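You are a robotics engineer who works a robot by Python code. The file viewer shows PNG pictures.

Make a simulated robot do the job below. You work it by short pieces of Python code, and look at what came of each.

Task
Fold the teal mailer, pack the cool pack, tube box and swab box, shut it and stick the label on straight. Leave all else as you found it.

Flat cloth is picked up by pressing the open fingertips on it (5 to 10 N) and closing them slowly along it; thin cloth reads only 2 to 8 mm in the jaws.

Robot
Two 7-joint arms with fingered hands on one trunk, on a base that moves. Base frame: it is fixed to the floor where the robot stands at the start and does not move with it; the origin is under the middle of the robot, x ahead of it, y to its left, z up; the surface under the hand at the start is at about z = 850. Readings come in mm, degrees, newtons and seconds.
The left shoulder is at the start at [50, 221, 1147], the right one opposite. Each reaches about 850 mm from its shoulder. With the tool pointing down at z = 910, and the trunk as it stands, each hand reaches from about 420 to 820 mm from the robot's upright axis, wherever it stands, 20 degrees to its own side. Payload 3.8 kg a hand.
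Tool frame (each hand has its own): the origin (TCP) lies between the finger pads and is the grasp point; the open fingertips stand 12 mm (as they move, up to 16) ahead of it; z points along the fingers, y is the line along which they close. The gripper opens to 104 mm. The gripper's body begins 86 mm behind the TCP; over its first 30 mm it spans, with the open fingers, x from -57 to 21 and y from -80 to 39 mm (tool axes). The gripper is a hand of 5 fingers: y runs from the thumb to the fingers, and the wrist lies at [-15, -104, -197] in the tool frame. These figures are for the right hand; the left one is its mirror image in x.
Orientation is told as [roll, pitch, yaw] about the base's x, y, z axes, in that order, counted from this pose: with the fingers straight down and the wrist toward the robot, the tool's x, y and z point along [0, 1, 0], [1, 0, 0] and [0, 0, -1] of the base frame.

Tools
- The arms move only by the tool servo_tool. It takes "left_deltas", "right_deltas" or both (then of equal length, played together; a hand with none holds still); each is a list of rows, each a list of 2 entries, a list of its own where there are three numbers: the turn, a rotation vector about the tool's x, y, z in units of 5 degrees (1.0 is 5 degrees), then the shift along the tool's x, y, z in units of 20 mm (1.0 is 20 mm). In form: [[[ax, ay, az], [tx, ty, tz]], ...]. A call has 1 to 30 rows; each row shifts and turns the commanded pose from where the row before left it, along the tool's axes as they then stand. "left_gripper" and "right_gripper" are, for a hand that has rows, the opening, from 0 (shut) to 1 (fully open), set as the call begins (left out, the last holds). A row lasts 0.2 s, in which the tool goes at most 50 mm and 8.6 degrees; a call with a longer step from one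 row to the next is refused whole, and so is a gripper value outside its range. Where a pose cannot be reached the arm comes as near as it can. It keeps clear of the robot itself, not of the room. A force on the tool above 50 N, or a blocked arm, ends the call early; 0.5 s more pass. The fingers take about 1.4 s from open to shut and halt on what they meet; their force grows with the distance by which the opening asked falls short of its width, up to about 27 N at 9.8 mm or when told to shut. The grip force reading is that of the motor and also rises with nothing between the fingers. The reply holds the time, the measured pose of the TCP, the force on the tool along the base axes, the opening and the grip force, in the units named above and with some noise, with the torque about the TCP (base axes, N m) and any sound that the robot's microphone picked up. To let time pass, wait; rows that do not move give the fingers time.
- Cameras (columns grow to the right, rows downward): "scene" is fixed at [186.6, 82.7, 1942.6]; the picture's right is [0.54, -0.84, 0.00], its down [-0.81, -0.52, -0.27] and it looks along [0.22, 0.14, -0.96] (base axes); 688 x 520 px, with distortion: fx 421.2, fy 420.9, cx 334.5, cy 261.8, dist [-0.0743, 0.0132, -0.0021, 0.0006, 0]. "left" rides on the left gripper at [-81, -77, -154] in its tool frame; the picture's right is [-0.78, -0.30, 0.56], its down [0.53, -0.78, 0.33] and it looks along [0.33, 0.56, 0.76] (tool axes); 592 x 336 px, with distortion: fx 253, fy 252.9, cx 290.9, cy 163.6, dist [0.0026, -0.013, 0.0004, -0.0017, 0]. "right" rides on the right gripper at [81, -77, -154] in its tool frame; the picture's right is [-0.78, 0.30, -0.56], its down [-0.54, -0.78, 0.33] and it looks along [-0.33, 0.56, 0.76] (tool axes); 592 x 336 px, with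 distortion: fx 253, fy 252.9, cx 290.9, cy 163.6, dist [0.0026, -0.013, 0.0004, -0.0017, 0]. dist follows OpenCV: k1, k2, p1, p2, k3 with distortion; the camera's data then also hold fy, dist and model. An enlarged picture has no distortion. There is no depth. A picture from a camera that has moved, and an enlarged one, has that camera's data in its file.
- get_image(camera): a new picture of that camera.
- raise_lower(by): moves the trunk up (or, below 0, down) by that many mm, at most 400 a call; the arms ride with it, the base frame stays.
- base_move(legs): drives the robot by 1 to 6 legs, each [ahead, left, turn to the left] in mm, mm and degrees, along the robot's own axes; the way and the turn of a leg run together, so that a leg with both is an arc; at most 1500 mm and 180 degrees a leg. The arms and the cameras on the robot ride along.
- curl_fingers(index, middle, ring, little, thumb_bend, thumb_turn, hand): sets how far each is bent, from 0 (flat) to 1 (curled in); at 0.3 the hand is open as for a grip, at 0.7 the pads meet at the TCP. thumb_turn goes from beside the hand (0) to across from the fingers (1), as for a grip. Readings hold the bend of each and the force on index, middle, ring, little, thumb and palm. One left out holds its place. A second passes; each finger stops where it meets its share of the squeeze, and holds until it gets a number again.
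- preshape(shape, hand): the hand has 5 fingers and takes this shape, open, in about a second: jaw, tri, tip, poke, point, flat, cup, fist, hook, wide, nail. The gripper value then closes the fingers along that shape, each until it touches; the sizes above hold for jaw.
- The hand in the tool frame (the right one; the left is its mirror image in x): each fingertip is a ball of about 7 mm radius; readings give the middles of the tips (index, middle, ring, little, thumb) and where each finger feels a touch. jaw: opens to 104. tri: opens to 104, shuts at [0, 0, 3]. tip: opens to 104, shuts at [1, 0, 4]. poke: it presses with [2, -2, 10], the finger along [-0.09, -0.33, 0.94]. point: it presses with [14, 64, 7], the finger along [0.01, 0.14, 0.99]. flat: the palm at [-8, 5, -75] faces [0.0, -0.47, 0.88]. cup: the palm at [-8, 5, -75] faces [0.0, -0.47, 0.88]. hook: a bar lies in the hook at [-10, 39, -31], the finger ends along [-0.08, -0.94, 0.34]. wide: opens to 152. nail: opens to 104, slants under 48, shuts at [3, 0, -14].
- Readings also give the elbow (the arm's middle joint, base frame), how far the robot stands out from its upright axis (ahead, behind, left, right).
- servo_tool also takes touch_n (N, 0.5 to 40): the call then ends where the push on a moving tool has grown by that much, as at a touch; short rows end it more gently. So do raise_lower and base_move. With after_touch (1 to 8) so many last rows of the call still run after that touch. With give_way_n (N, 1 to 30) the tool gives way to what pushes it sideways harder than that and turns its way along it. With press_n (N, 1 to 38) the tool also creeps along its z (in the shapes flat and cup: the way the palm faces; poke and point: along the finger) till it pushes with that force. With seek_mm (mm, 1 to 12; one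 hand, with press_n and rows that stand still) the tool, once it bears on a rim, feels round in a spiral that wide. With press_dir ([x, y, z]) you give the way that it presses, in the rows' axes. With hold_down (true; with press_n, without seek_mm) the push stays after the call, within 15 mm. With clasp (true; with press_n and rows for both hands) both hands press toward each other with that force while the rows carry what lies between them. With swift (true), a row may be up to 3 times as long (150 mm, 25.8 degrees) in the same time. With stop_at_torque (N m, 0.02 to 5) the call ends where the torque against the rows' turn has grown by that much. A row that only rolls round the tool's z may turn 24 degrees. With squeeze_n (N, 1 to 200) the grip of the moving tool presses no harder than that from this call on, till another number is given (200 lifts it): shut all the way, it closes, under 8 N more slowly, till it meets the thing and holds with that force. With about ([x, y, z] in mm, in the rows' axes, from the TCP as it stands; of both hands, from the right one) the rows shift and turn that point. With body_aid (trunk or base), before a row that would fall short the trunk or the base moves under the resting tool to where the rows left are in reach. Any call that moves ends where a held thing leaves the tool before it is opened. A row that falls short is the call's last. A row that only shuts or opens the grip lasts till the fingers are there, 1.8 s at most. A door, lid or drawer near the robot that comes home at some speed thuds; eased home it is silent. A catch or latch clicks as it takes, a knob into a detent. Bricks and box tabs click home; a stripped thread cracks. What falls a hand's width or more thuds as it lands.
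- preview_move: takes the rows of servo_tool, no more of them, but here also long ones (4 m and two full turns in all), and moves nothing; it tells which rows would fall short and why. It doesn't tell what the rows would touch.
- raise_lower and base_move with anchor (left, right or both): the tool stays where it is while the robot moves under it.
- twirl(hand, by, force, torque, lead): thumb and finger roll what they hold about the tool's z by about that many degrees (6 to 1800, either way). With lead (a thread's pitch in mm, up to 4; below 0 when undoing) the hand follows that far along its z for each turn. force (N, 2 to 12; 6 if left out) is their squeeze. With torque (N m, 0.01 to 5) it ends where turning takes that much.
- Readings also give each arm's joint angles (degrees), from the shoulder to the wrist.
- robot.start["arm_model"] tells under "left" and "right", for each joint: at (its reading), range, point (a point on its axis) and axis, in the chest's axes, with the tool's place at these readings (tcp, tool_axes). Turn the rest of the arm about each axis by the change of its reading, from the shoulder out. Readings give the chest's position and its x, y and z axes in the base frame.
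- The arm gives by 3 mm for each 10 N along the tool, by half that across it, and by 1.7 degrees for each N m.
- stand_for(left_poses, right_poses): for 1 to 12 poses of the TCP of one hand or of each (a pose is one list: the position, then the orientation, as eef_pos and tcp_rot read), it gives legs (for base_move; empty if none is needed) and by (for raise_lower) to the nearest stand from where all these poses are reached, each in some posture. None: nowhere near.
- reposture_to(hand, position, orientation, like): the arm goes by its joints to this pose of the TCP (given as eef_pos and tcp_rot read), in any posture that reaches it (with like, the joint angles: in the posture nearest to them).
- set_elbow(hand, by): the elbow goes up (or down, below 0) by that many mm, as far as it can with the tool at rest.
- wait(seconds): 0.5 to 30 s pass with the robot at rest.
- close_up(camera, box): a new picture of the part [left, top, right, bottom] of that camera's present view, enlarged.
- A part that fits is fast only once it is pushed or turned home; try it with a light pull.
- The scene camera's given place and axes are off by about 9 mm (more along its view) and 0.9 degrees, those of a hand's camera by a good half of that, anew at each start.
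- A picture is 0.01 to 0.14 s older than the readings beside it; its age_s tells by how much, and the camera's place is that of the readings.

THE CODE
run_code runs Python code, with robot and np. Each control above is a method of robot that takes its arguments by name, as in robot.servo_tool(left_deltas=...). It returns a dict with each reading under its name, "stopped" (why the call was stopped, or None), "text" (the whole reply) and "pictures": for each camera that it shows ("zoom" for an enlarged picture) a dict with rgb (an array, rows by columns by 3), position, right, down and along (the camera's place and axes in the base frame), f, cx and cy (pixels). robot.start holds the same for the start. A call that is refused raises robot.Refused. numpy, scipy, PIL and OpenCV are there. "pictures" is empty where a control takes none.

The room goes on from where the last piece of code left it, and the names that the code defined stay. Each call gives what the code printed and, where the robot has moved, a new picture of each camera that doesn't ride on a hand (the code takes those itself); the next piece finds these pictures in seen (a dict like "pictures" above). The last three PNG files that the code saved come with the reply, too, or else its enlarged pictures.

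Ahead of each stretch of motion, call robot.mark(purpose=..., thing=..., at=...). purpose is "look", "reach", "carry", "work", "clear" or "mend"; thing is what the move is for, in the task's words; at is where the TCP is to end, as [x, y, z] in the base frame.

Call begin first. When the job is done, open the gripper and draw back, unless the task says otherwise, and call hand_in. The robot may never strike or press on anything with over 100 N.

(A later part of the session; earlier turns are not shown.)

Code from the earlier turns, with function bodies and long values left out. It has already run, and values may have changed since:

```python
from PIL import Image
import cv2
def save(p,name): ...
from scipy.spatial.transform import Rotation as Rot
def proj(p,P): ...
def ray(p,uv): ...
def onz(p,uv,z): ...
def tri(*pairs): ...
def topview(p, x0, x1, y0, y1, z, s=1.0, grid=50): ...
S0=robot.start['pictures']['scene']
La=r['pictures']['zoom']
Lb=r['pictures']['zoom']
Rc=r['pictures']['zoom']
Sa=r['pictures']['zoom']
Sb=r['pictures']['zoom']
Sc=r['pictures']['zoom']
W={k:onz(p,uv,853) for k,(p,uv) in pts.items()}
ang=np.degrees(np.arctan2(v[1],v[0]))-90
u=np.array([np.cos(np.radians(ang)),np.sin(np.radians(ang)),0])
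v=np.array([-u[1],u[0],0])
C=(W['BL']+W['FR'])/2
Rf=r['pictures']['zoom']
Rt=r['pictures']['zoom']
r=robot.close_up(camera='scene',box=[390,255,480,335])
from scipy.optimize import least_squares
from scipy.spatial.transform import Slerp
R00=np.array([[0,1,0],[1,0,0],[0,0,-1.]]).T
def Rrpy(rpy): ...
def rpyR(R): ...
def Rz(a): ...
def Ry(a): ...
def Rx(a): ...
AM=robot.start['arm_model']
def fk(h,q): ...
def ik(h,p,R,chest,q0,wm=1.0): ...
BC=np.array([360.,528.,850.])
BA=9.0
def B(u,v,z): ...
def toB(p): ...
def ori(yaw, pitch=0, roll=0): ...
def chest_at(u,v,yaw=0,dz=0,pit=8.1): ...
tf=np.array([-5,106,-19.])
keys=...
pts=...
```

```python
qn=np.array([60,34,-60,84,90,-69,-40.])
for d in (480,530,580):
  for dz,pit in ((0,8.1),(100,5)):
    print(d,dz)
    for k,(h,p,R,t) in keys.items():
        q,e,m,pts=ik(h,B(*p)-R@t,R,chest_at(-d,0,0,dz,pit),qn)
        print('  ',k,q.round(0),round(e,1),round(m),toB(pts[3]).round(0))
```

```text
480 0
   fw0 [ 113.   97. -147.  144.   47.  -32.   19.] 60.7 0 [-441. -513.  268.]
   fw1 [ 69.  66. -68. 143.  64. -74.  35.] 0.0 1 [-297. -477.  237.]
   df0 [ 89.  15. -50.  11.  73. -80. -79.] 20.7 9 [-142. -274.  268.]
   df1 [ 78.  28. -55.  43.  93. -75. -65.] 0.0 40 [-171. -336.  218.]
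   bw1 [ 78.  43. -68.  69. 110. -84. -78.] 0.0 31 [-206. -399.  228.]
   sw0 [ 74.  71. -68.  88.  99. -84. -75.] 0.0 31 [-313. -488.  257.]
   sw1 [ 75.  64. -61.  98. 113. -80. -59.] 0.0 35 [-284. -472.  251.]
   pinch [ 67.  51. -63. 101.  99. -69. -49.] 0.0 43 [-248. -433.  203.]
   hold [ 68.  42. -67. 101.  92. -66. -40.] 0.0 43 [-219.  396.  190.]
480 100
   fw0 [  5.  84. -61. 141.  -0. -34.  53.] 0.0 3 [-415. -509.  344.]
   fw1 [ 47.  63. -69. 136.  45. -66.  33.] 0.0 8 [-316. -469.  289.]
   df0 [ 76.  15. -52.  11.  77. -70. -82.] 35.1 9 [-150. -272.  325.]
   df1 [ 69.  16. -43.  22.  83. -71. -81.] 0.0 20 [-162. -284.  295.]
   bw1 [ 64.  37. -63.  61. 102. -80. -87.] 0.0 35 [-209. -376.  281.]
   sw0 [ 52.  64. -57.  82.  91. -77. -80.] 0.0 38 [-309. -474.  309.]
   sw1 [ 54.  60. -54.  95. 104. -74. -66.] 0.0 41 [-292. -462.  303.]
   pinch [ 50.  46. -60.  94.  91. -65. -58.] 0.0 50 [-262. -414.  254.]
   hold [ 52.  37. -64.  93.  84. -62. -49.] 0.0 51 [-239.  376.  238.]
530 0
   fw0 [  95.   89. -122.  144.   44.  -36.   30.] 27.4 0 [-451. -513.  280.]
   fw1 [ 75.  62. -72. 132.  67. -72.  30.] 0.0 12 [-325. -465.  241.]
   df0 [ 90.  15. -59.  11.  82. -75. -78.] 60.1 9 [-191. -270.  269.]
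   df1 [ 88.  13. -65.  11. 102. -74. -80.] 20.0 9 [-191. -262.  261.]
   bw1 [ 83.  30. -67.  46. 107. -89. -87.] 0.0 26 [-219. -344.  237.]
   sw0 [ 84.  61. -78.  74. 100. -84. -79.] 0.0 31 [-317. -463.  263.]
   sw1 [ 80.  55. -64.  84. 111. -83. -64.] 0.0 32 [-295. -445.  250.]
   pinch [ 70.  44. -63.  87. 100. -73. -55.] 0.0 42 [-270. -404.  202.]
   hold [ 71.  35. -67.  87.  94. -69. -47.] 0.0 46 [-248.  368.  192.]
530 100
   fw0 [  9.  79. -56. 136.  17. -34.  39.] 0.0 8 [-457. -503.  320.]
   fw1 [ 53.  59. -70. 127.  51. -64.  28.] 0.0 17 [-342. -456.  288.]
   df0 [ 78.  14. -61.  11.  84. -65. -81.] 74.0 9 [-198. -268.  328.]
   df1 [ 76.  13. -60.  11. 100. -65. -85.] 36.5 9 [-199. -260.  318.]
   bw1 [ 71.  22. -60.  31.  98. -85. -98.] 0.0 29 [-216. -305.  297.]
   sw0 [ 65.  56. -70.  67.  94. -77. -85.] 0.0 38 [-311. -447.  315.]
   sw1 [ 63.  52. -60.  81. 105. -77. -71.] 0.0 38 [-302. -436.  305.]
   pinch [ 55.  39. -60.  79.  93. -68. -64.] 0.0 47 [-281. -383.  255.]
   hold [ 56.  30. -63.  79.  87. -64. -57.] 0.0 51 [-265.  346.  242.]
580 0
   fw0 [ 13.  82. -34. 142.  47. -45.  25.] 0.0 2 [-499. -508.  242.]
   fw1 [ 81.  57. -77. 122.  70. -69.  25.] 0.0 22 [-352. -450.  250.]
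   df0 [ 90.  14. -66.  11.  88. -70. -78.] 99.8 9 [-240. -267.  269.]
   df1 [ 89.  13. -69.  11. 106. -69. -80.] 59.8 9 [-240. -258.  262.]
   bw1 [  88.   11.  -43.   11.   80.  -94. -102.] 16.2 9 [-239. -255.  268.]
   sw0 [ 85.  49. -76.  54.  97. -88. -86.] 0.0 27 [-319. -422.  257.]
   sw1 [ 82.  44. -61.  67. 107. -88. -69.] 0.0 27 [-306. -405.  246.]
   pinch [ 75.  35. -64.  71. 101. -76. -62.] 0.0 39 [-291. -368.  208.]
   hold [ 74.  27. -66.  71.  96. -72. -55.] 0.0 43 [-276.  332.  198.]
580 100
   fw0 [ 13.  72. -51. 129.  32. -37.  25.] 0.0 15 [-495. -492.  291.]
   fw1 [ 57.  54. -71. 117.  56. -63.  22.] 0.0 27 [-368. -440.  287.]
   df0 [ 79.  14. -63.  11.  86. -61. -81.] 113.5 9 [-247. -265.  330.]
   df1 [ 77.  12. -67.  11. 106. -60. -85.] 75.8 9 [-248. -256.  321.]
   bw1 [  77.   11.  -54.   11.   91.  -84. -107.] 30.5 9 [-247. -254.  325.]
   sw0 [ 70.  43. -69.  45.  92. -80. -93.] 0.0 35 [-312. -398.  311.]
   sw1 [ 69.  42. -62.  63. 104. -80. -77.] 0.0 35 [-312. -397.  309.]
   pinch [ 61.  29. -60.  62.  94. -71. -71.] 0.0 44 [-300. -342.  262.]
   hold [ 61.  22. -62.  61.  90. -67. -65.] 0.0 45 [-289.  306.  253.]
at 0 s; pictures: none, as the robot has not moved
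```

```python
tt=np.array([0,-22,-8.])
keys={'fw0':('right',(-150,-105,-10),ori(25,-20),tt),'fw1':('right',(-55,-70,55),ori(15,-10),tt),'df0':('right',(205,-175,3),ori(60,-22),tt),'df1':('right',(205,-100,40),ori(65,0),tf),
'bw1':('right',(60,-90,55),ori(100,15),tf),'sw0':('right',(0,-284,3),ori(90,-22),tt),'sw1':('right',(0,-120,120),ori(90,10),tf),'pinch':('right',(-10,-119,25),ori(90),np.zeros(3)),
'hold':('left',(-17,50,14),ori(-90),np.zeros(3))}
res=[]
for u_ in (-440,-480,-520):
  for v_ in (0,-80,-160):
    for yaw in (0,9,18):
      ms=[]
      for k,(h,p,R,t) in keys.items():
        q,e,m,pts=ik(h,B(*p)-R@t,R,chest_at(u_,v_,yaw),qn); ms.append(m-e)
      res.append((min(ms),u_,v_,yaw,np.round(ms)))
for r_ in sorted(res,key=lambda a:-a[0])[:10]: print(r_)
print(Ry(-20)@R00)
```

```text
(np.float64(10.391707172405669), -480, -160, 0, array([10., 29., 33., 43., 35., 45., 38., 50., 42.]))
(np.float64(9.580489093855553), -520, -160, 9, array([10., 28., 39., 51., 33., 47., 35., 50., 38.]))
(np.float64(6.448279184457287), -440, -160, 0, array([ 6., 23., 42., 51., 37., 41., 35., 40., 35.]))
(np.float64(5.418333788676732), -480, -160, 9, array([ 5., 22., 49., 52., 36., 43., 36., 41., 40.]))
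(np.float64(3.993236566829757), -520, -160, 18, array([ 4., 21., 56., 52., 34., 46., 37., 42., 35.]))
(np.float64(2.2831061022098247), -440, -160, 9, array([ 2., 17., 56., 54., 38., 34., 27., 32., 42.]))
(np.float64(1.8490795247283547), -520, -80, 0, array([ 6., 25.,  2., 40., 31., 35., 33., 46., 44.]))
(np.float64(0.6574065536456383), -480, -80, 0, array([ 1., 18., 41., 48., 33., 40., 36., 45., 42.]))
(np.float64(0.5142717401800597), -480, -160, 18, array([ 1., 15., 63., 54., 37., 36., 28., 32., 38.]))
(np.float64(0.42648611101662115), -520, -80, 9, array([ 0., 17., 41., 48., 31., 38., 35., 46., 41.]))
[[ 0.   0.9  0.3]
 [ 1.   0.   0. ]
 [ 0.   0.3 -0.9]]
at 0 s; pictures: none, as the robot has not moved
```

```python
ST={}
def upd(r):
    for k,v in r.items():
        if k not in('pictures','text'): ST[k]=v
    return r
upd(robot.start)
def pos(h): return np.array(ST[h+'_eef_pos'],float)
def rot(h): return Rrpy(ST[h+'_tcp_rot'])
def leg_to(x,y,hd):
    x0,y0,h0=ST['robot x, y, heading']; th=np.radians(hd-h0)
    d=Rz(h0).T@np.array([x-x0,y-y0,0])
    V=np.eye(2) if abs(th)<1e-6 else np.array([[np.sin(th),-(1-np.cos(th))],[1-np.cos(th),np.sin(th)]])/th
    a=np.linalg.solve(V,d[:2]); return [float(a[0]),float(a[1]),float(hd-h0)]
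lg=leg_to(-120,300,15); print(lg)
robot.mark(purpose='reach',thing='teal mailer',at=[291,429,1032])
r=upd(robot.base_move(legs=[lg])); print(r['text'])
```

```text
[-80.25308004275358, 316.24539975678886, 15.0]
time: 3.1
left_eef_pos: [113.8, 840.8, 1047.1]
left_tcp_rot: [-0.1, 0.0, 14.8]
left_ft_force: [0.3, 0.3, 0.1]
left_moment: [-0.04, -0.04, -0.01]
left_grip_width: 103.9
left_gripper_force: 0.0
left_shape: jaw
left_bend: [0.3, 0.3, 0.3, 0.3, 0.3, 0.97]
left_finger forces: [0.0, 0.0, 0.1, 0.0, 0.1, 0.0]
left_fingertips: [[-5.9, 57.3, 3.4], [11.4, 59.8, 3.9], [29.4, 60.0, -0.1], [42.7, 56.5, -18.6], [-0.3, -59.1, 1.7]]
left_joint angles: [7.0, 51.1, 48.3, 125.3, 66.6, -109.0, 4.1]
left_elbow: [-175.3, 771.6, 980.4]
right_eef_pos: [288.2, 436.7, 1032.5]
right_tcp_rot: [0.0, 0.1, 14.9]
right_ft_force: [0.1, -1.1, 0.4]
right_moment: [-0.01, -0.03, -0.01]
right_grip_width: 103.4
right_gripper_force: 0.2
right_shape: jaw
right_bend: [0.3, 0.3, 0.3, 0.3, 0.3, 0.97]
right_finger forces: [0.0, 0.0, 0.0, 0.0, 0.0, 0.0]
right_fingertips: [[5.6, 57.6, 2.8], [-11.4, 59.8, 3.8], [-27.7, 58.3, 0.5], [-42.5, 56.7, -19.4], [-0.3, -59.0, 2.3]]
right_joint angles: [95.4, 24.3, -73.2, 119.7, -122.5, 105.2, -94.5]
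right_elbow: [274.9, 90.0, 1143.2]
trunk travel left (down, up): [-225.0, 231.0]
robot x, y, heading: [-122.9, 308.4, 14.9]
stands out: [506.0, 360.0, 527.0, 375.0]
chest position: [-110.5, 312.9, 1152.6]
chest axes: [[0.9569, 0.254, -0.1409], [-0.2566, 0.9665, -0.0007], [0.136, 0.0368, 0.99]]
at 3 s; pictures: scene
```

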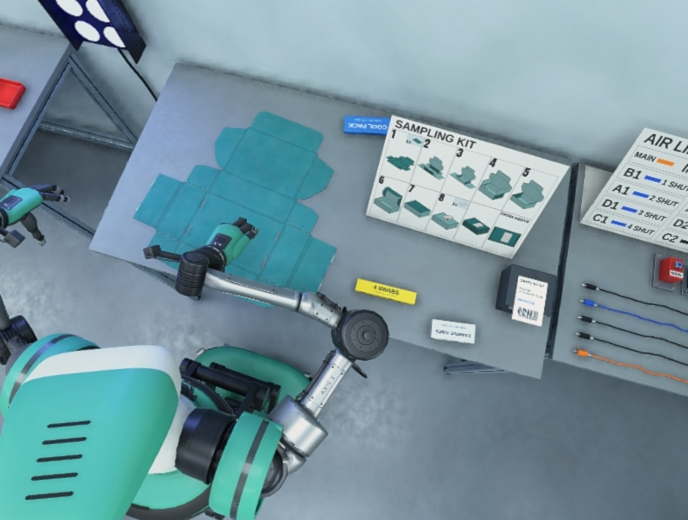

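```python
r=robot.get_image(camera='right'); R1=r['pictures']['right']; save(R1,'r.png')
r=robot.get_image(camera='left'); L1=r['pictures']['left']; save(L1,'l.png')
robot.mark(purpose='reach',thing='front wall of the mailer',at=list(B(-175,-110,20)))
r=upd(robot.preshape(shape='nail',hand='right'))
for k in r:
    if k.startswith('right'): print(k,r[k])
r=robot.close_up(camera='scene',box=[0,170,100,260]); save(r['pictures']['zoom'],'c.png'); Sh=r['pictures']['zoom']
```

```text
right_eef_pos [289.2, 434.5, 1031.8]
right_tcp_rot [0.1, 0.1, 14.9]
right_ft_force [-0.1, 0.3, 0.7]
right_moment [0.02, 0.02, -0.01]
right_grip_width 103.7
right_gripper_force 0.0
right_shape nail
right_bend [0.31, 0.92, 0.94, 0.92, 0.3, 0.97]
right_finger forces [0.1, 0.0, 0.0, 0.0, 0.1, 0.1]
right_fingertips [[0.6, 58.0, 2.7], [-8.4, -3.0, -46.5], [-25.1, -6.9, -53.0], [-36.8, -9.9, -56.3], [-0.3, -59.0, 2.3]]
right_joint angles [95.4, 24.2, -73.2, 119.7, -122.5, 105.2, -94.5]
right_elbow [278.1, 86.1, 1146.8]
at 4 s; pictures: scene, r.png, l.png, c.png
```

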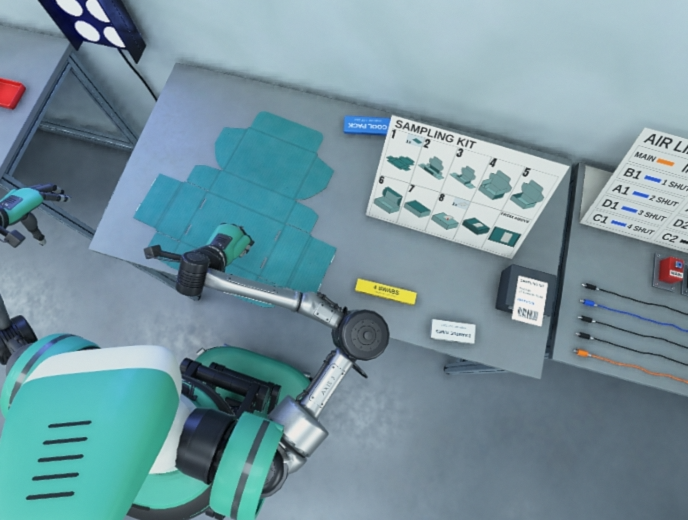

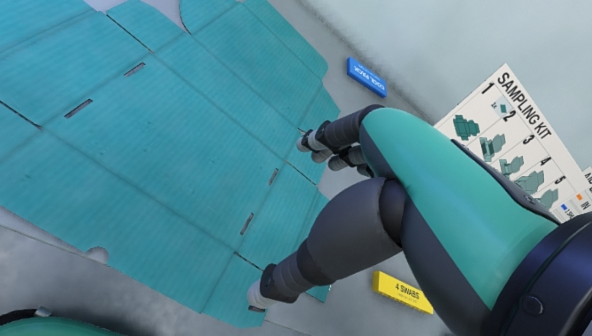

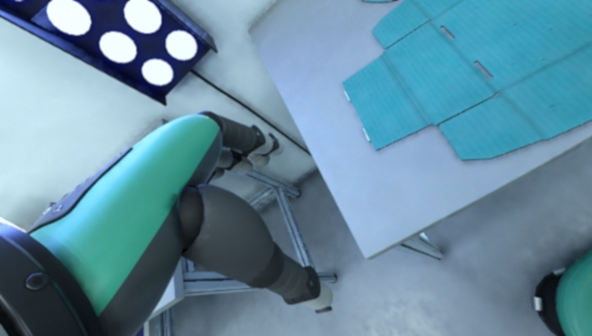

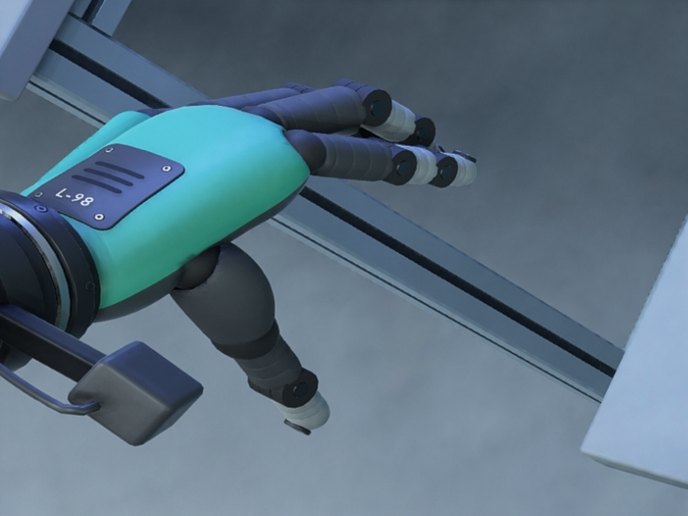

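```python
def topB(p,u0,u1,v0,v1,z,s=1.5,model=True):
    us=u1-np.arange(int((u1-u0)*s))/s; vs=v1-np.arange(int((v1-v0)*s))/s
    U,V=np.meshgrid(us,vs,indexing='ij'); P=np.stack([U,V,np.full_like(U,z)],-1)@Rz(BA).T+BC
    uv=proj(p,P).astype(np.float32)
    im=np.ascontiguousarray(cv2.remap(np.asarray(p['rgb']).astype(np.uint8),uv[...,0],uv[...,1],cv2.INTER_CUBIC))
    ov=im.copy(); px=lambda u,v:(int(round((v1-v)*s)),int(round((u1-u)*s)))
    for u in range(int(np.ceil(u0/50))*50,int(u1),50):
        cv2.line(ov,px(u,v0),px(u,v1),(255,255,0),1)
        for i_ in (im,ov): cv2.putText(i_,str(u),(2,px(u,0)[1]-2),0,0.4,(255,0,0),1)
    for v in range(int(np.ceil(v0/50))*50,int(v1),50):
        cv2.line(ov,px(u0,v),px(u1,v),(255,255,0),1)
        for i_ in (im,ov): cv2.putText(i_,str(v),(px(0,v)[0]+2,12),0,0.4,(255,0,0),1)
    im=cv2.addWeighted(im,0.8,ov,0.2,0)
    if model:
        for (u,v) in [(82,122),(82,-122),(-82,122),(-82,-122),(75,280),(75,-280),(-75,280),(-75,-280),(59,117),(26,117),(-59,117),(-26,117),(59,-117),(26,-117),(-59,-117),(-26,-117),(-156,121),(-156,-121),(283,-180),(224,-181),(283,180),(224,180),(-139,197),(-139,-197)]:
            cv2.circle(im,px(u,v),2,(255,0,0),-1)
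    return im
Image.fromarray(topB(R1,-220,400,-320,320,3)).save('a.png')
Image.fromarray(topB(L1,-220,400,-320,380,3)).save('b.png')
```

```text
at 4 s; pictures: a.png, b.png
```

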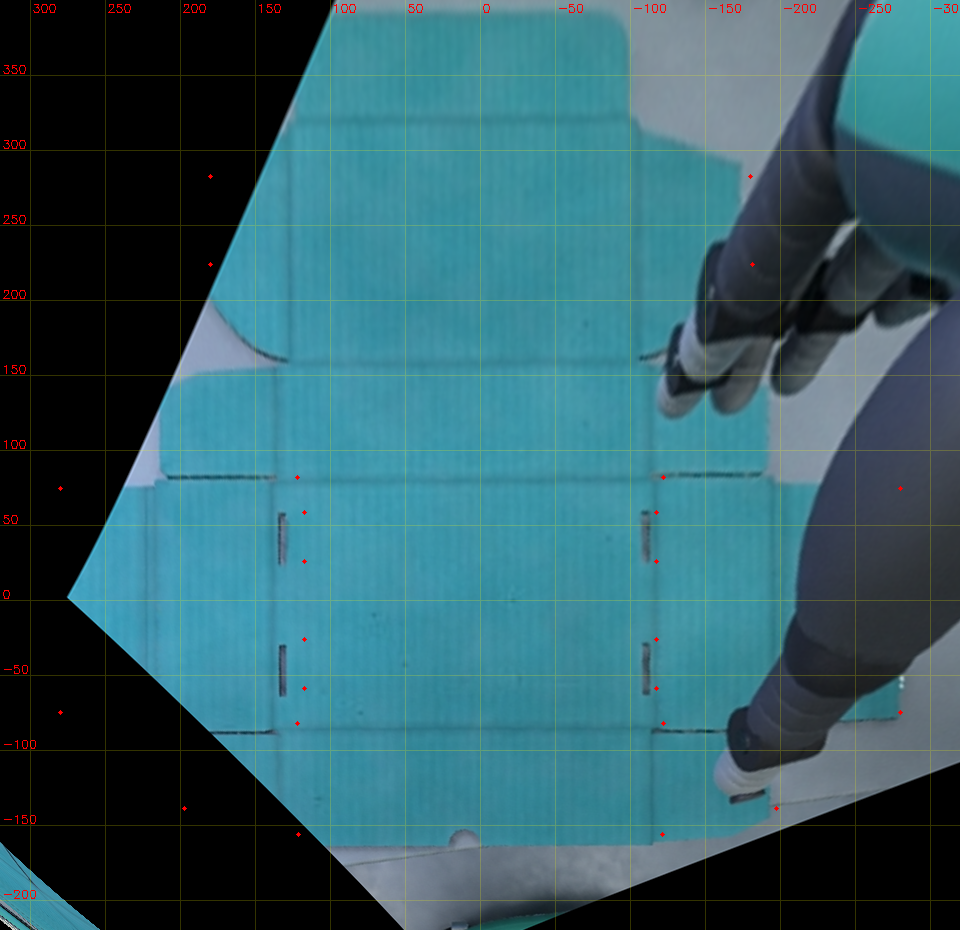

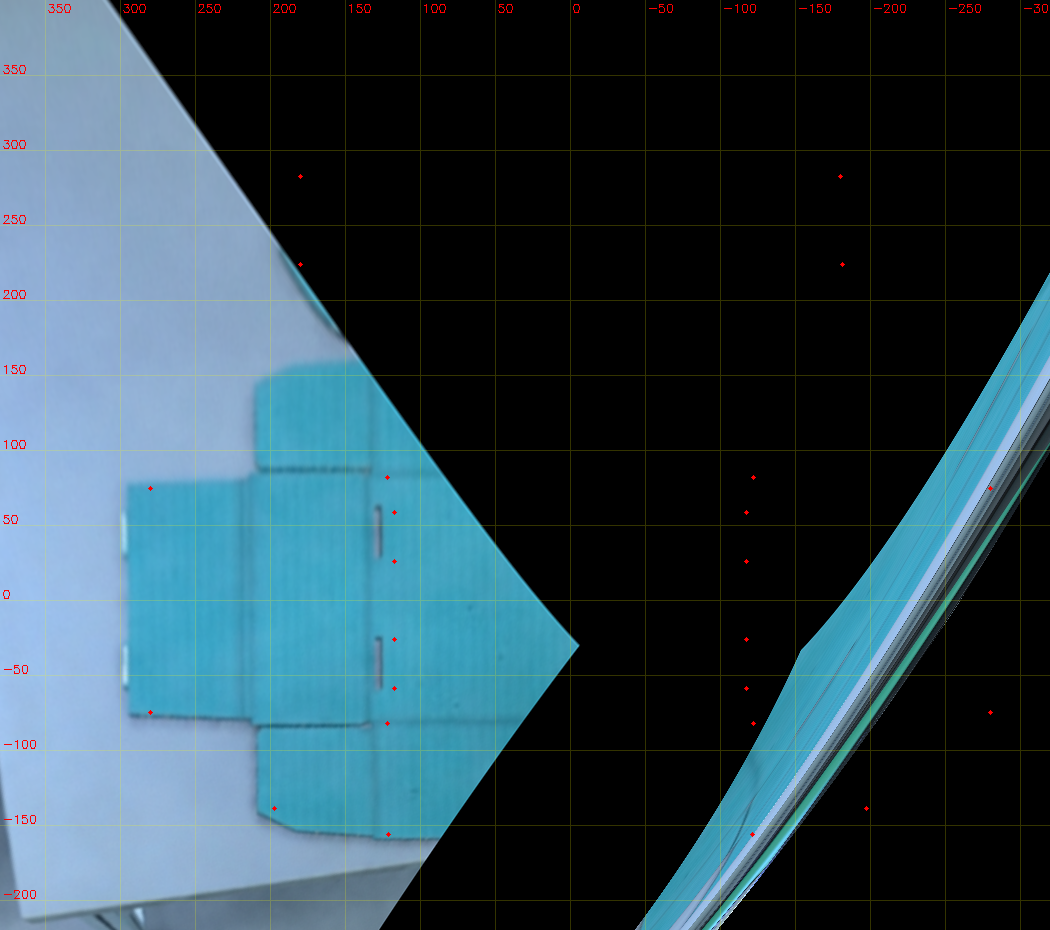

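```python
def rectpx(p,col,row,u1,v1,s,z=3): return proj(p,B(u1-row/s,v1-col/s,z))
OBS=[]  # (cam, pic, name, uv, sigma_px)
for k,(p,uv) in pts_.items() if False else []: pass
SP={'BR':(Sa,(309,45)),'FR':(Sa,(171,317)),'itB':(Sa,(573,169)),'itF':(Sa,(456,426)),'sl1a':(Sa,(282,77)),'sl1b':(Sa,(255,132)),'sl2a':(Sa,(211,217)),'sl2b':(Sa,(183,274)),'fwR':(Sa,(106,444)),
'lidR':(Sb,(535,246)),'dR2':(Sb,(608,321)),'dR3':(Sb,(572,398)),'BL':(Sc,(461,146)),'LitB':(Sc,(265,75)),'LitF':(Sc,(160,250)),'Lfe':(Sc,(213,373)),'notch':(Sc,(452,492))}
for k,(p,uv) in SP.items(): OBS.append(('scene',p,k,np.array(uv,float),2.0))
for k,(c,r_) in {'Lsl1a':(282,513),'Lsl1b':(282,565),'Lsl2a':(282,645),'Lsl2b':(282,696),'sl1a':(646,511),'sl1b':(646,562),'sl2a':(646,643),'sl2b':(646,694),'BL':(276,478),'FL':(275,732),'BR':(654,476),'FR':(653,731),'dR2':(741,163),'fwR':(652,845),'itF':(899,718),'notch':(464,830)}.items():
    OBS.append(('right',R1,k,rectpx(R1,c,r_,400,320,1.5),0.7))
for k,(c,r_) in {'Lsl1a':(378,506),'Lsl1b':(378,557),'Lsl2a':(378,637),'Lsl2b':(378,688),'BL':(372,470),'FL':(371,725),'LitB':(127,484),'LitF':(129,715),'Lfe':(258,813)}.items():
    OBS.append(('left',L1,k,rectpx(L1,c,r_,400,380,1.5),0.7))
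for k,uv in {'BR':(98,182),'sl1a':(110,208),'sl1b':(136,243),'sl2a':(189,306),'itB':(283,41),'itF':(523,199)}.items(): OBS.append(('left',La,k,np.array(uv,float),1.5))
for k,uv in {'dR2':(258,46),'dR3':(296,83),'lidR':(184,86)}.items(): OBS.append(('left',Lb,k,np.array(uv,float),2))
OBS.append(('right',Rc,'itB',np.array((231,150.)),2.5))
lp=np.array([113.8,840.8,1047.1]); lR=Rrpy([-0.1,0,14.8])
FIX=[('scene',Sh,lp+lR@np.array([-0.3,-59.1,1.7]),np.array((312,411.)),4),('scene',Sh,lp+lR@np.array([-5.9,57.3,3.4]),np.array((460,170.)),4)]
rp=np.array([430.2,17.7,1031.9]); rR=Rrpy([0.1,0.1,0.1])
FIX+=[('right',Rt,rp+rR@np.array([-0.3,-59.0,2.3]),np.array((195,210.)),8),('right',Rf,rp+rR@np.array([5.6,57.6,2.8]),np.array((163,168.)),5),('right',Rf,rp+rR@np.array([-11.4,59.8,3.8]),np.array((224,216.)),5),('right',Rf,rp+rR@np.array([-27.7,58.3,0.5]),np.array((294,249.)),5)]
CAL={'scene':np.zeros(6),'left':np.zeros(6),'right':np.zeros(6)}
def cal(p,cam,c=None):
    c=CAL[cam] if c is None else c
    A=np.array([p['right'],p['down'],p['along']],float).T
    A2=A@Rot.from_rotvec(np.radians(c[3:])).as_matrix()
    q=dict(p); q['position']=np.asarray(p['position'],float)+A@c[:3]; q['right'],q['down'],q['along']=A2.T
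    return q
def bundle(zprior=(853,4)):
    names=sorted({o[2] for o in OBS})
    X0=np.array([next(onz(o[1],o[3],853)[:2] for o in OBS if o[2]==n) for n in names])
    def f(x):
        cs={'scene':x[0:6],'left':x[6:12],'right':x[12:18]}; z=x[18]; X=x[19:].reshape(-1,2); e=[]
        for cam,p,n,uv,s in OBS: e+=list((proj(cal(p,cam,cs[cam]),np.r_[X[names.index(n)],z])-uv)/s)
        for cam,p,P,uv,s in FIX: e+=list((proj(cal(p,cam,cs[cam]),P)-uv)/s)
        e+=list(x[0:6]/np.array([5,5,9,.6,.6,.6]))+list(x[6:12]/np.array([3,3,5,.35,.35,.35]))+list(x[12:18]/np.array([3,3,5,.35,.35,.35]))+[(z-zprior[0])/zprior[1]]
        return np.array(e)
    s=least_squares(f,np.r_[np.zeros(18),853,X0.ravel()],loss='soft_l1')
    x=s.x; CAL['scene'],CAL['left'],CAL['right']=x[0:6],x[6:12],x[12:18]
    print('rms',np.sqrt(np.mean(f(x)**2)),'z',x[18]); print({k:np.round(v,2).tolist() for k,v in CAL.items()})
    return {n:np.r_[x[19:].reshape(-1,2)[i],x[18]] for i,n in enumerate(names)},f(x)
PW,e=bundle()
print(e[-19-12:-19])
for n in PW: print(n,PW[n],toB(PW[n]))
```

```text
rms 0.44373185711670454 z 853.3939588554061
{'scene': [-0.03, 2.41, -16.22, 0.21, -0.27, -0.37], 'left': [0.47, 1.72, -0.45, -0.24, 0.14, 0.22], 'right': [1.01, 0.82, 4.78, -0.11, -0.32, 0.05]}
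[-0.3  0.5 -0.2  1.3  0.8 -1.1  0.2  0.7  0.3 -1.1 -0.7  0.6]
BL [417.5 671.9 853.4] [ 79.3 133.1   3.4]
BR [456.6 426.3 853.4] [  79.5 -115.6    3.4]
FL [252.1 646.3 853.4] [-88.1 133.7   3.4]
FR [291.7 400.4 853.4] [ -87.4 -115.3    3.4]
Lfe [182.6 711.2 853.4] [-146.6  208.7    3.4]
LitB [383.5 830.5 853.4] [ 70.5 295.1   3.4]
LitF [233.4 805.3 853.4] [-81.6 293.7   3.4]
Lsl1a [395.2 664.3 853.4] [ 56.1 129.1   3.4]
Lsl1b [361.7 659.  853.4] [ 22.2 129.1   3.4]
Lsl2a [309.7 650.8 853.4] [-30.5 129.2   3.4]
Lsl2b [276.5 645.6 853.4] [-64.1 129.2   3.4]
dR2 [667.7 402.4 853.4] [ 284.2 -172.2    3.4]
dR3 [609.2 392.2 853.4] [ 224.8 -173.1    3.4]
fwR [217.9 389.1 853.4] [-162.1 -114.9    3.4]
itB [475.1 267.  853.4] [  72.8 -275.8    3.4]
itF [325.3 242.8 853.4] [ -78.8 -276.2    3.4]
lidR [687.4 473.3 853.4] [ 314.8 -105.2    3.4]
notch [207.9 513.5 853.4] [-152.5    9.4    3.4]
sl1a [433.2 427.9 853.4] [  56.6 -110.3    3.4]
sl1b [400.  422.9 853.4] [  23.  -110.     3.4]
sl2a [347.6 414.2 853.4] [ -30.1 -110.5    3.4]
sl2b [314.6 408.8 853.4] [ -63.4 -110.6    3.4]
at 4 s; pictures: none, as the robot has not moved
```

```python
BC=B(-4.1,9.3,0); BA=9.05
CMD={}
def sync(*hs):
    for h in hs or ('left','right'): CMD[h]=(pos(h),rot(h))
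sync()
def rows_of(h,poses,start=None):
    p0,R0_=start or CMD[h]; out=[]
    for p,R in poses:
        out.append([(np.degrees(Rot.from_matrix(R0_.T@R).as_rotvec())/5).tolist(),(R0_.T@(p-p0)/20).tolist()]); p0,R0_=p,R
    return out
def plan(h,wps,off=(0,0,0),step=40,dang=7.5,n=None,smooth=True,start=None):
    """wps: list of (point of tool-offset 'off' in base, R[, step]); returns TCP poses, one a row"""
    off=np.array(off,float); p0,R0_=start or CMD[h]
    P=[p0+R0_@off]+[np.array(w[0],float) for w in wps]; Rs=[R0_]+[w[1] for w in wps]
    T=[0]
    for i in range(1,len(P)):
        st=wps[i-1][2] if len(wps[i-1])>2 else step
        d=max(np.linalg.norm(P[i]-P[i-1]),np.linalg.norm((P[i]-Rs[i]@off)-(P[i-1]-Rs[i-1]@off))); a=np.degrees(Rot.from_matrix(Rs[i-1].T@Rs[i]).magnitude())
        T.append(T[-1]+max(d/st,a/dang,1e-3))
    N=max(int(np.ceil(T[-1]-1e-6)),1) if n is None else n
    ts=np.linspace(0,T[-1],N+1)[1:]; sl=Slerp(T,Rot.from_matrix(np.array(Rs)))
    P=np.array(P); out=[]
    for t in ts:
        p=np.array([np.interp(t,T,P[:,k]) for k in range(3)]); R=sl(min(t,T[-1])).as_matrix(); out.append((p-R@off,R))
    return out
def tips(h): return pos(h)+np.array(ST[h+'_fingertips'])@rot(h).T
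def rep(h):
    print(h,'t',ST['time'],'tcpB',toB(pos(h)),'err',toB(pos(h))-toB(CMD[h][0]),'rot',np.array(ST[h+'_tcp_rot']),'F(B)',np.array(ST[h+'_ft_force'])@Rz(BA),'w',ST[h+'_grip_width'],'ff',ST[h+'_finger forces'],'q',np.round(ST[h+'_joint angles']))
def extra(r):
    for l in r['text'].split('\n'):
        if not any(l.startswith(k) for k in ('time','left_','right_','trunk travel','robot x','stands out','chest')) and l.strip(): print('  >>',l)
def run(left=None,right=None,lg=None,rg=None,quiet=False,**kw):
    a=dict(kw); n=max(len(left or []),len(right or []))
    for h,ps,g in (('left',left,lg),('right',right,rg)):
        if ps:
            ps=list(ps)+[ps[-1]]*(n-len(ps)); a[h+'_deltas']=rows_of(h,ps)
            if g is not None: a[h+'_gripper']=g
    r=upd(robot.servo_tool(**a))
    for h,ps in (('left',left),('right',right)):
        if ps:
            if r['stopped'] or any(k in kw for k in('press_n','give_way_n','body_aid')): sync(h)
            else: CMD[h]=ps[-1]
            if not quiet: rep(h)
    if r['stopped']: print('STOPPED',r['stopped'])
    if not quiet: extra(r)
    return r
def prev(left=None,right=None):
    a={}; n=max(len(left or []),len(right or []))
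    for h,ps in (('left',left),('right',right)):
        if ps: a[h+'_deltas']=rows_of(h,list(ps)+[ps[-1]]*(n-len(ps)))
    r=robot.preview_move(**a); print(r['text'] if isinstance(r,dict) and 'text' in r else r)
def chest(): return np.array(ST['chest position']),np.array(ST['chest axes']).T
TH=np.array([-0.3,-59,2.3])
Rfw=ori(20,-35)
pp=B(-200,-108,75)-Rfw@TH
q,e,m,pts=ik('right',pp,Rfw,chest(),qn); print(q,e,m,toB(pp))
q2,e,m,pts=ik('right',B(-165,-105,-18)-Rfw@TH,Rfw,chest(),q); print(q2,e,m)
for R_ in (ori(35,-35),ori(35,-25),ori(45,-30)):
    q3,e,m,pts=ik('right',B(-165,-105,-18)-R_@TH,R_,chest(),q); print(q3,e,m)
q0=np.array(ST['right_joint angles']); cp,cR=chest()
for t in np.linspace(0,1,9):
    a,b,pt=fk('right',q0+(q-q0)*t); a=cR@a+cp; b=cR@b
    print(round(t,2),toB(a),toB(a+b@np.array([81,-77,-154])),toB(cR@pt[5]+cp),toB(cR@pt[3]+cp))
```

```text
[ 41.   25.1 -77.9 144.  -29.5 -96.7  61.4] 17.815957124214755 2.842170943040401e-14 [-155.9  -91.6  110.7]
[ 22.9  32.2 -69.4 134.8 -38.2 -73.1  64.7] 0.02357692593640281 9.156645211206524
[ 21.4  39.1 -63.5 136.9 -26.1 -55.3  57.4] 0.00994738822579627 7.080562747662157
[ 30.3  36.4 -65.  135.5 -10.  -65.3  52.2] 0.00979441944326202 8.539963037464759
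[ 28.7  42.3 -63.5 136.2  -7.2 -50.2  48.5] 0.005426798807255224 7.758001000438895
0.0 [-80.4 -89.2 182.4] [-165.1  -16.7  336.6] [-182.4 -115.1  379.8] [-147.1 -430.8  293. ]
0.12 [-173.3    5.1  156.9] [-184.4   -7.4  346.5] [-191.7 -116.   344.1] [-149.7 -431.5  259.8]
0.25 [-266.3   63.9  197.2] [-178.1  -18.   344.5] [-205.2 -118.2  311.8] [-156.2 -432.6  227.3]
0.38 [-308.9   84.5  276. ] [-163.6  -33.7  309.3] [-222.2 -121.6  283.3] [-166.6 -434.2  195.8]
0.5 [-284.7   76.4  343.5] [-171.7  -43.8  248.8] [-242.  -126.3  258.9] [-180.6 -436.   165.7]
0.62 [-217.3   51.9  357.7] [-214.   -46.1  194.6] [-263.8 -132.   239. ] [-198.  -438.3  137.6]
0.75 [-150.8   18.2  306.7] [-270.4  -44.1  172.6] [-286.8 -138.8  223.7] [-218.7 -440.9  111.8]
0.88 [-123.   -24.   210.3] [-309.7  -43.1  178.7] [-310.2 -146.5  212.9] [-242.2 -443.7   88.7]
1.0 [-149.4  -78.   104.8] [-319.2  -49.1  185.7] [-333.3 -155.   206.4] [-268.3 -446.9   68.6]
at 4 s; pictures: none, as the robot has not moved
```

```python
def ike(h,p,R,ch,q0,ez):
    cp,cR=ch; pc=cR.T@(p-cp); Rc_=cR.T@R; rg=np.array(AM[h]['range']); mid=rg.mean(1); half=(rg[:,1]-rg[:,0])/2
    def f(q):
        a,b,pt=fk(h,q)
        return np.r_[a-pc,Rot.from_matrix(b@Rc_.T).as_rotvec()*300,0.1*((cR@pt[3]+cp)[2]-850-ez)]
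    s=least_squares(f,np.clip(q0,rg[:,0]+1,rg[:,1]-1),bounds=(rg[:,0],rg[:,1]),max_nfev=80)
    return s.x,np.linalg.norm(f(s.x)[:6]),np.min(half-abs(s.x-mid)),toB(cR@fk(h,s.x)[2][3]+cp)
for P,R_ in [((-172,-110,55),ori(25,-15)),((-172,-110,55),ori(45,-20)),((-172,-105,-18),ori(25,-30)),((-172,-105,-18),ori(45,-30)),((-152,-105,14),ori(25,-30)),((-152,-105,14),ori(45,-30)),((-111,-105,53),ori(30,-30)),((-66,-105,57),ori(30,-30))]:
    for ez in (120,220):
        print(P,rpyR(R_),ez,*ike('right',B(*P)-R_@TH,R_,chest(),np.array([50,60,-60,135,40,-60,30.]),ez))
```

```text
(-172, -110, 55) [  0. -15.  34.] 120 [ 53.8  30.8 -69.2 138.3  10.4 -93.2  62.7] 3.843957311205816e-13 5.68337566177442 [-224.3 -470.6  120. ]
(-172, -110, 55) [  0. -15.  34.] 220 [ 80.4  35.  -89.5 138.3  21.5 -87.5  82.5] 3.431833359647575e-13 5.686387843580263 [-175.9 -483.5  220. ]
(-172, -110, 55) [  0. -20.  54.] 120 [ 48.5  38.8 -64.  141.   17.4 -71.3  46.7] 3.4091344430885817e-13 2.965200803096849 [-249.4 -510.1  120. ]
(-172, -110, 55) [  0. -20.  54.] 220 [ 78.2  44.3 -89.  141.   20.  -64.6  67.9] 3.5225980399923453e-13 2.966959592114307 [-199.7 -525.6  220. ]
(-172, -105, -18) [  0.  -30.   34.1] 120 [ 52.7  37.8 -90.5 136.3 -20.9 -80.4  79.5] 4.018262415120797e-13 7.741987328101857 [-243.8 -502.6  120. ]
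(-172, -105, -18) [  0.  -30.   34.1] 220 [  83.8   31.7 -115.8  136.3  -10.3  -86.9  102.5] 2.505677469656857e-13 7.745567645238765 [-170.1 -470.1  220. ]
(-172, -105, -18) [ -0. -30.  54.] 120 [ 43.7  46.3 -78.1 137.1 -11.1 -52.6  62.4] 1.381944663018775e-13 6.853443029287035 [-280.  -542.2  120. ]
(-172, -105, -18) [ -0. -30.  54.] 220 [  81.2   43.9 -112.2  137.1  -14.5  -58.1   90.9] 5.98884155767958e-13 6.855671877822431 [-199.4 -525.2  220. ]
(-152, -105, 14) [  0.  -30.   34.1] 120 [ 51.7  37.6 -82.  137.5 -14.6 -79.9  73.3] 5.0191834215247335e-12 6.458875496293473 [-243.5 -502.2  120. ]
(-152, -105, 14) [  0.  -30.   34.1] 220 [  82.3   35.7 -106.9  137.5   -5.7  -83.9   95.4] 3.4028534834695785e-13 6.462144305586747 [-177.8 -487.6  220. ]
(-152, -105, 14) [ -0. -30.  54.] 120 [ 43.7  45.2 -70.4 138.   -1.4 -53.9  55.4] 1.9271011180457396e-13 6.031582827110498 [-275.5 -538.1  120. ]
(-152, -105, 14) [ -0. -30.  54.] 220 [  79.3   46.8 -102.6  138.    -5.5  -55.3   82.8] 1.5433561527351445e-13 6.033240218357889 [-207.6 -536.6  220. ]
(-111, -105, 53) [ -0.  -30.   39.1] 120 [ 49.7  37.9 -67.6 135.7  -1.8 -71.7  60.9] 3.8618996883165417e-13 8.31162541785028 [-245.7 -505.2  120. ]
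(-111, -105, 53) [ -0.  -30.   39.1] 220 [ 79.5  41.8 -93.5 135.7   2.8 -71.5  83.1] 7.443088802174274e-13 8.314089838701278 [-192.5 -514.6  220. ]
(-66, -105, 57) [ -0.  -30.   39.1] 120 [ 50.   36.3 -62.3 128.7   3.3 -66.3  56.2] 2.6432156773621395e-13 15.287930898325783 [-241.  -498.7  120. ]
(-66, -105, 57) [ -0.  -30.   39.1] 220 [ 78.9  42.1 -89.3 128.7   6.6 -64.5  79. ] 3.9148844732603375e-13 15.290133353898852 [-193.4 -516.   220. ]
at 4 s; pictures: none, as the robot has not moved
```

```python
R_=ori(30,-18); p_=B(-174,-110,55)-R_@TH
q,e,m,el=ike('right',p_,R_,chest(),np.array([62,38,-75,139,12,-84,66.]),170); print(q,e,m,el)
robot.mark(purpose='reach',thing='front wall of the mailer',at=[float(x) for x in p_])
r=upd(robot.reposture_to(hand='right',position=p_.tolist(),orientation=rpyR(R_).tolist(),like=q.tolist()))
CMD['right']=(p_,R_); rep('right'); extra(r); print(ST['chest position'],ST['right_elbow'])
def pic(cam,name=None,box=None):
    r=robot.get_image(camera=cam) if box is None else robot.close_up(camera=cam,box=[int(b) for b in box])
    p=r['pictures'][cam if box is None else 'zoom']
    if name: save(p,name)
    return cal(p,cam)
R2=pic('right','r.png')
Image.fromarray(topB(R2,-220,100,-220,200,3,2.5,model=False)).save('a.png')
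```

```text
[ 66.5  36.7 -80.1 140.5  13.8 -85.1  70.7] 2.0844607948242556e-12 3.5476001515643816 [-202.1 -494.   170. ]
right t 8.5 tcpB [-126.   -82.4   75.9] err [ 0.1 -0.4  0.5] rot [ -0.1 -18.   38.9] F(B) [-0.3  0.1 -0.3] w 103.9 ff [0.0, 0.1, 0.1, 0.1, 0.0, 0.1] q [ 63.  36. -78. 140.  13. -86.  68.]
[-110.9, 311.1, 1153.3] [226.4, 15.6, 1007.2]
at 9 s; pictures: scene, r.png, a.png
```

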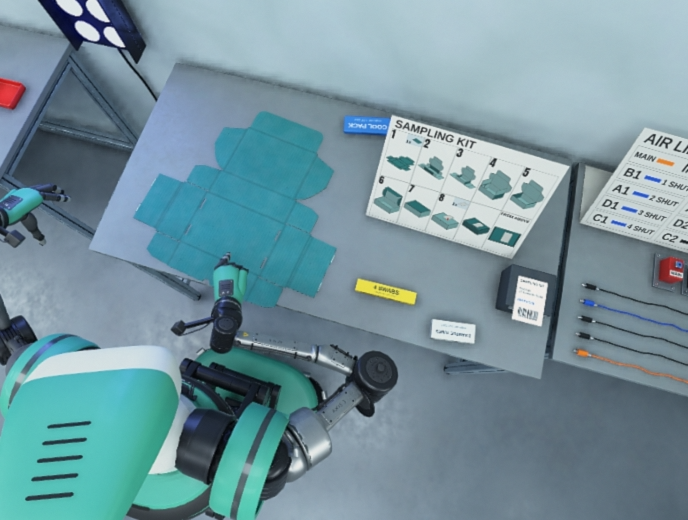

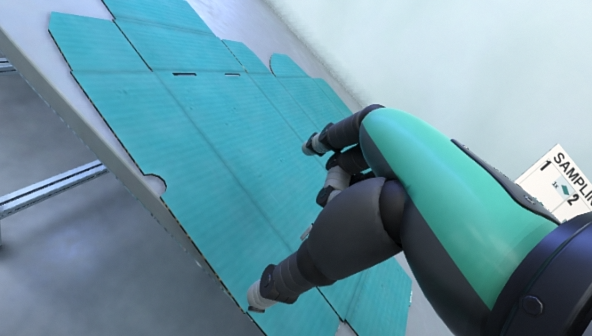

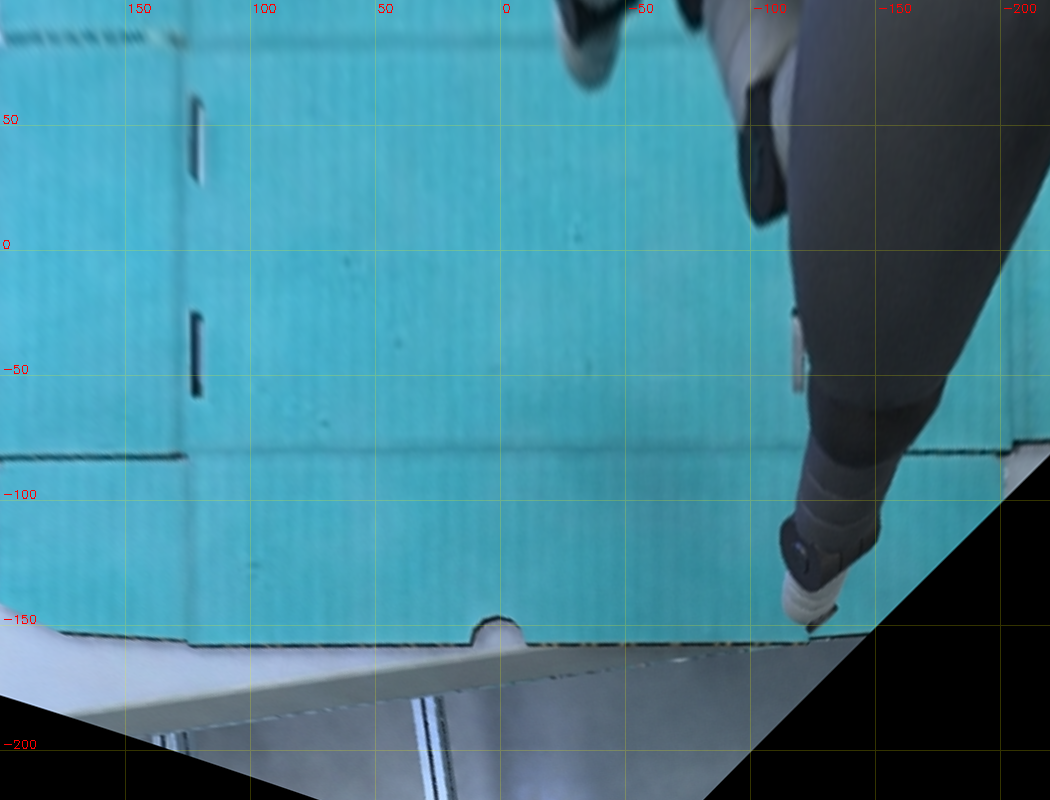

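```python
Rh=ori(-90)
Lp=plan('left',[(B(-40,110,110),ori(-65)),(B(-17,50,26),Rh)],step=45,dang=8)
Rfw=ori(30,-30)
Rp=plan('right',[(B(-178,-106,10),Rfw),(B(-176,-105,-16),Rfw)],off=TH,n=len(Lp))
prev(Lp,Rp)
```

```text
every row is in reach
left fingertips at the last pose, as now bent (base frame): [[334.0, 526.0, 874.0], [351.0, 528.0, 873.0], [368.0, 529.0, 877.0], [382.0, 535.0, 896.0], [321.0, 642.0, 875.0]]
right fingertips at the last pose, as now bent (base frame): [[275.0, 470.0, 893.0], [221.0, 413.0, 905.0], [226.0, 396.0, 910.0], [229.0, 385.0, 915.0], [196.0, 405.0, 834.0]]
at 9 s; pictures: scene
```

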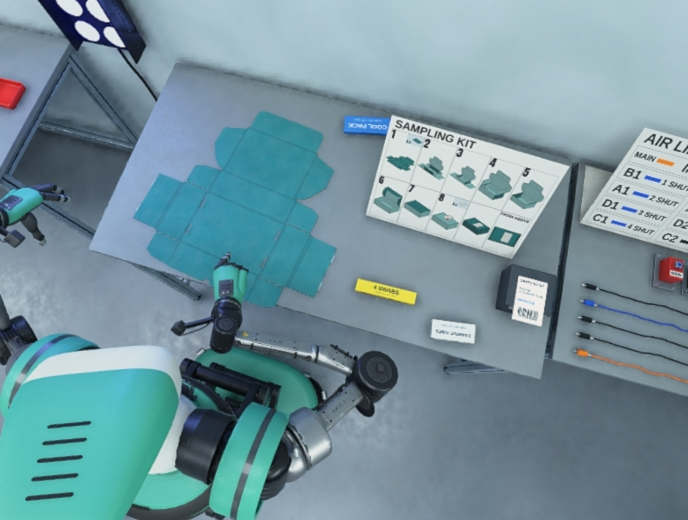

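```python
robot.mark(purpose='reach',thing='base and front wall of the mailer',at=[float(x) for x in Lp[-1][0]])
r=run(Lp,Rp,lg=0.8)
print(ST['left_fingertips'],toB(tips('left')),ST['left_elbow'],ST['right_elbow'])
L2=pic('left','l.png'); R3=pic('right','r.png')
```

```text
left t 11.4 tcpB [-15.6  48.8  28.5] err [ 1.4 -1.2  2.5] rot [  0.    0.2 -81. ] F(B) [ 0.3 -0.7  0.5] w 83.4 ff [0.0, 0.0, 0.0, 0.0, 0.1, 0.1] q [ 53.  36. -35.  87.  85. -92. -62.]
right t 11.4 tcpB [-132.5  -80.2   13.6] err [ 0.4 -0.4 -1.9] rot [ -0.2 -29.9  38.9] F(B) [ 0.5  0.5 -0.3] w 103.9 ff [0.1, 0.1, 0.1, 0.1, 0.1, 0.1] q [ 54.  40. -91. 138. -19. -75.  78.]
  >> left joints allow a turn about the tool's z of: [120.0, -210.0]
  >> right joints allow a turn about the tool's z of: [90.0, -100.0]
[[-5.6, 49.6, 4.4], [10.8, 48.5, 3.7], [27.5, 48.7, 0.1], [41.4, 47.6, -14.7], [0.2, -49.7, 2.7]] [[-21.3  -0.8  23.9]
 [ -4.9   0.3  24.6]
 [ 11.8   0.1  28.2]
 [ 25.7   1.1  43. ]
 [-15.4  98.5  26. ]] [15.3, 736.0, 989.5] [190.5, -7.5, 978.1]
at 11 s; pictures: scene, l.png, r.png
```

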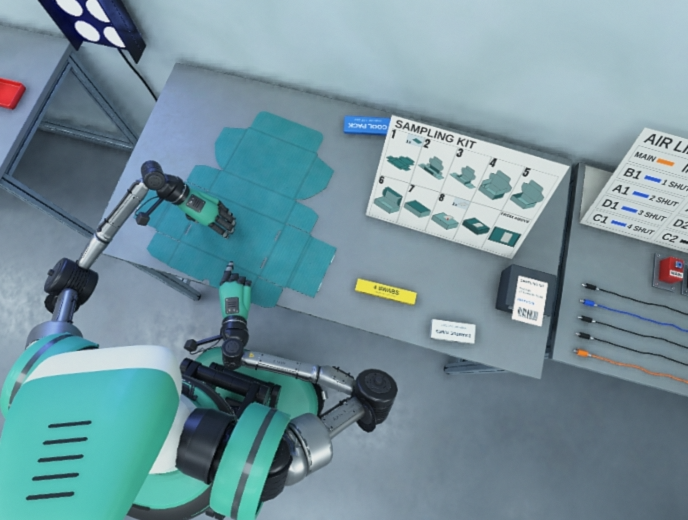

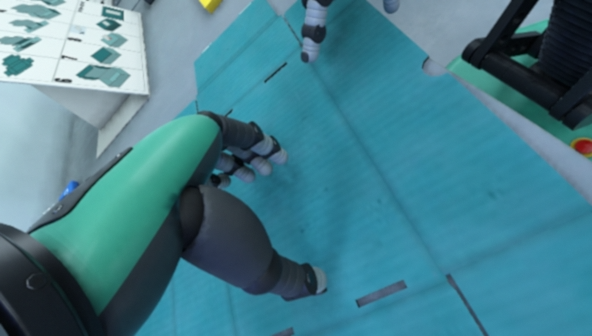

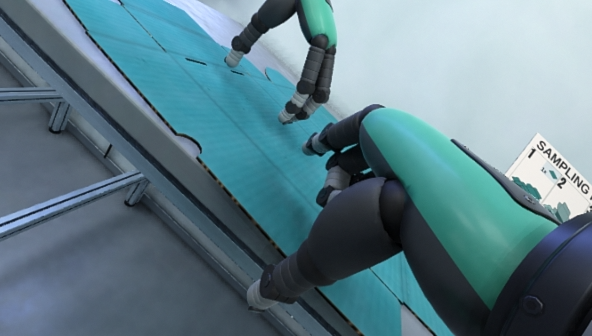

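```python
sync()
robot.mark(purpose='work',thing='base of the mailer, held down',at=[float(x) for x in B(-16,49,13)])
p0,R0_=CMD['left']
Lp=[(p0+np.array([0,0,-d]),R0_) for d in (6,10,10,10,10,10,10)]
r=run(Lp,press_n=14,hold_down=True)
print(ST['left_fingertips'],toB(tips('left')))
print(r['text'])
```

```text
left t 13.4 tcpB [-14.9  48.8  15.2] err [0. 0. 0.] rot [  0.4  -0.9 -80.9] F(B) [-0.2  1.2 15.8] w 84.8 ff [0.0, 10.7, 0.0, 0.0, 4.3, 0.0] q [ 51.  35. -35.  86.  85. -91. -64.]
  >> left joints allow a turn about the tool's z of: [120.0, -140.0]
[[-6.2, 48.4, 4.3], [10.8, 48.5, 3.7], [27.5, 48.7, 0.1], [41.4, 47.6, -14.7], [0.2, -49.7, 2.7]] [[-21.    0.3  11.6]
 [ -4.    0.3  12.3]
 [ 12.6   0.1  16.1]
 [ 26.4   1.5  30.9]
 [-14.7  98.5  11.7]]
time: 13.4
left_eef_pos: [332.1, 582.4, 865.2]
left_tcp_rot: [0.4, -0.9, -80.9]
left_ft_force: [-0.4, 1.2, 15.8]
left_mean force: [-0.67, 0.74, 15.13]
left_still pressing with: 14
left_moment: [-0.23, -0.12, -0.08]
left_grip_width: 84.8
left_gripper_force: 0.1
left_shape: jaw
left_bend: [0.38, 0.39, 0.38, 0.4, 0.37, 0.99]
left_finger forces: [0.0, 10.7, 0.0, 0.0, 4.3, 0.0]
left_fingertips: [[-6.2, 48.4, 4.3], [10.8, 48.5, 3.7], [27.5, 48.7, 0.1], [41.4, 47.6, -14.7], [0.2, -49.7, 2.7]]
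left_touch: [-, [7.8, 49.4, 12.5], -, -, [-2.9, -54.5, 10.3]]
left_joint angles: [51.4, 35.4, -34.8, 86.4, 85.2, -90.7, -64.0]
left_elbow: [11.2, 733.1, 984.4]
right_eef_pos: [235.2, 436.8, 864.8]
right_tcp_rot: [-0.2, -29.9, 39.0]
right_ft_force: [0.1, 0.2, -0.1]
right_mean force: [-0.06, -0.02, 0.03]
right_moment: [0.02, 0.01, 0.02]
right_grip_width: 103.9
right_gripper_force: 0.0
right_shape: nail
right_bend: [0.3, 0.93, 0.95, 0.96, 0.3, 0.97]
right_finger forces: [0.0, 0.0, 0.0, 0.1, 0.0, 0.0]
right_fingertips: [[0.8, 57.8, 2.2], [-8.7, -3.5, -47.5], [-24.3, -7.3, -55.0], [-36.0, -7.9, -61.3], [-0.7, -59.9, 2.1]]
right_joint angles: [53.8, 40.5, -91.0, 137.6, -19.5, -75.0, 78.3]
right_elbow: [194.3, -8.2, 979.4]
left joints allow a turn about the tool's z of: [120.0, -140.0]
trunk travel left (down, up): [-225.0, 231.0]
robot x, y, heading: [-122.8, 308.3, 14.9]
stands out: [585.0, 360.0, 455.0, 442.0]
chest position: [-112.6, 310.7, 1152.6]
chest axes: [[0.9572, 0.254, -0.1388], [-0.2565, 0.9666, 0.0002], [0.1342, 0.0354, 0.9903]]
at 13 s; pictures: scene
```

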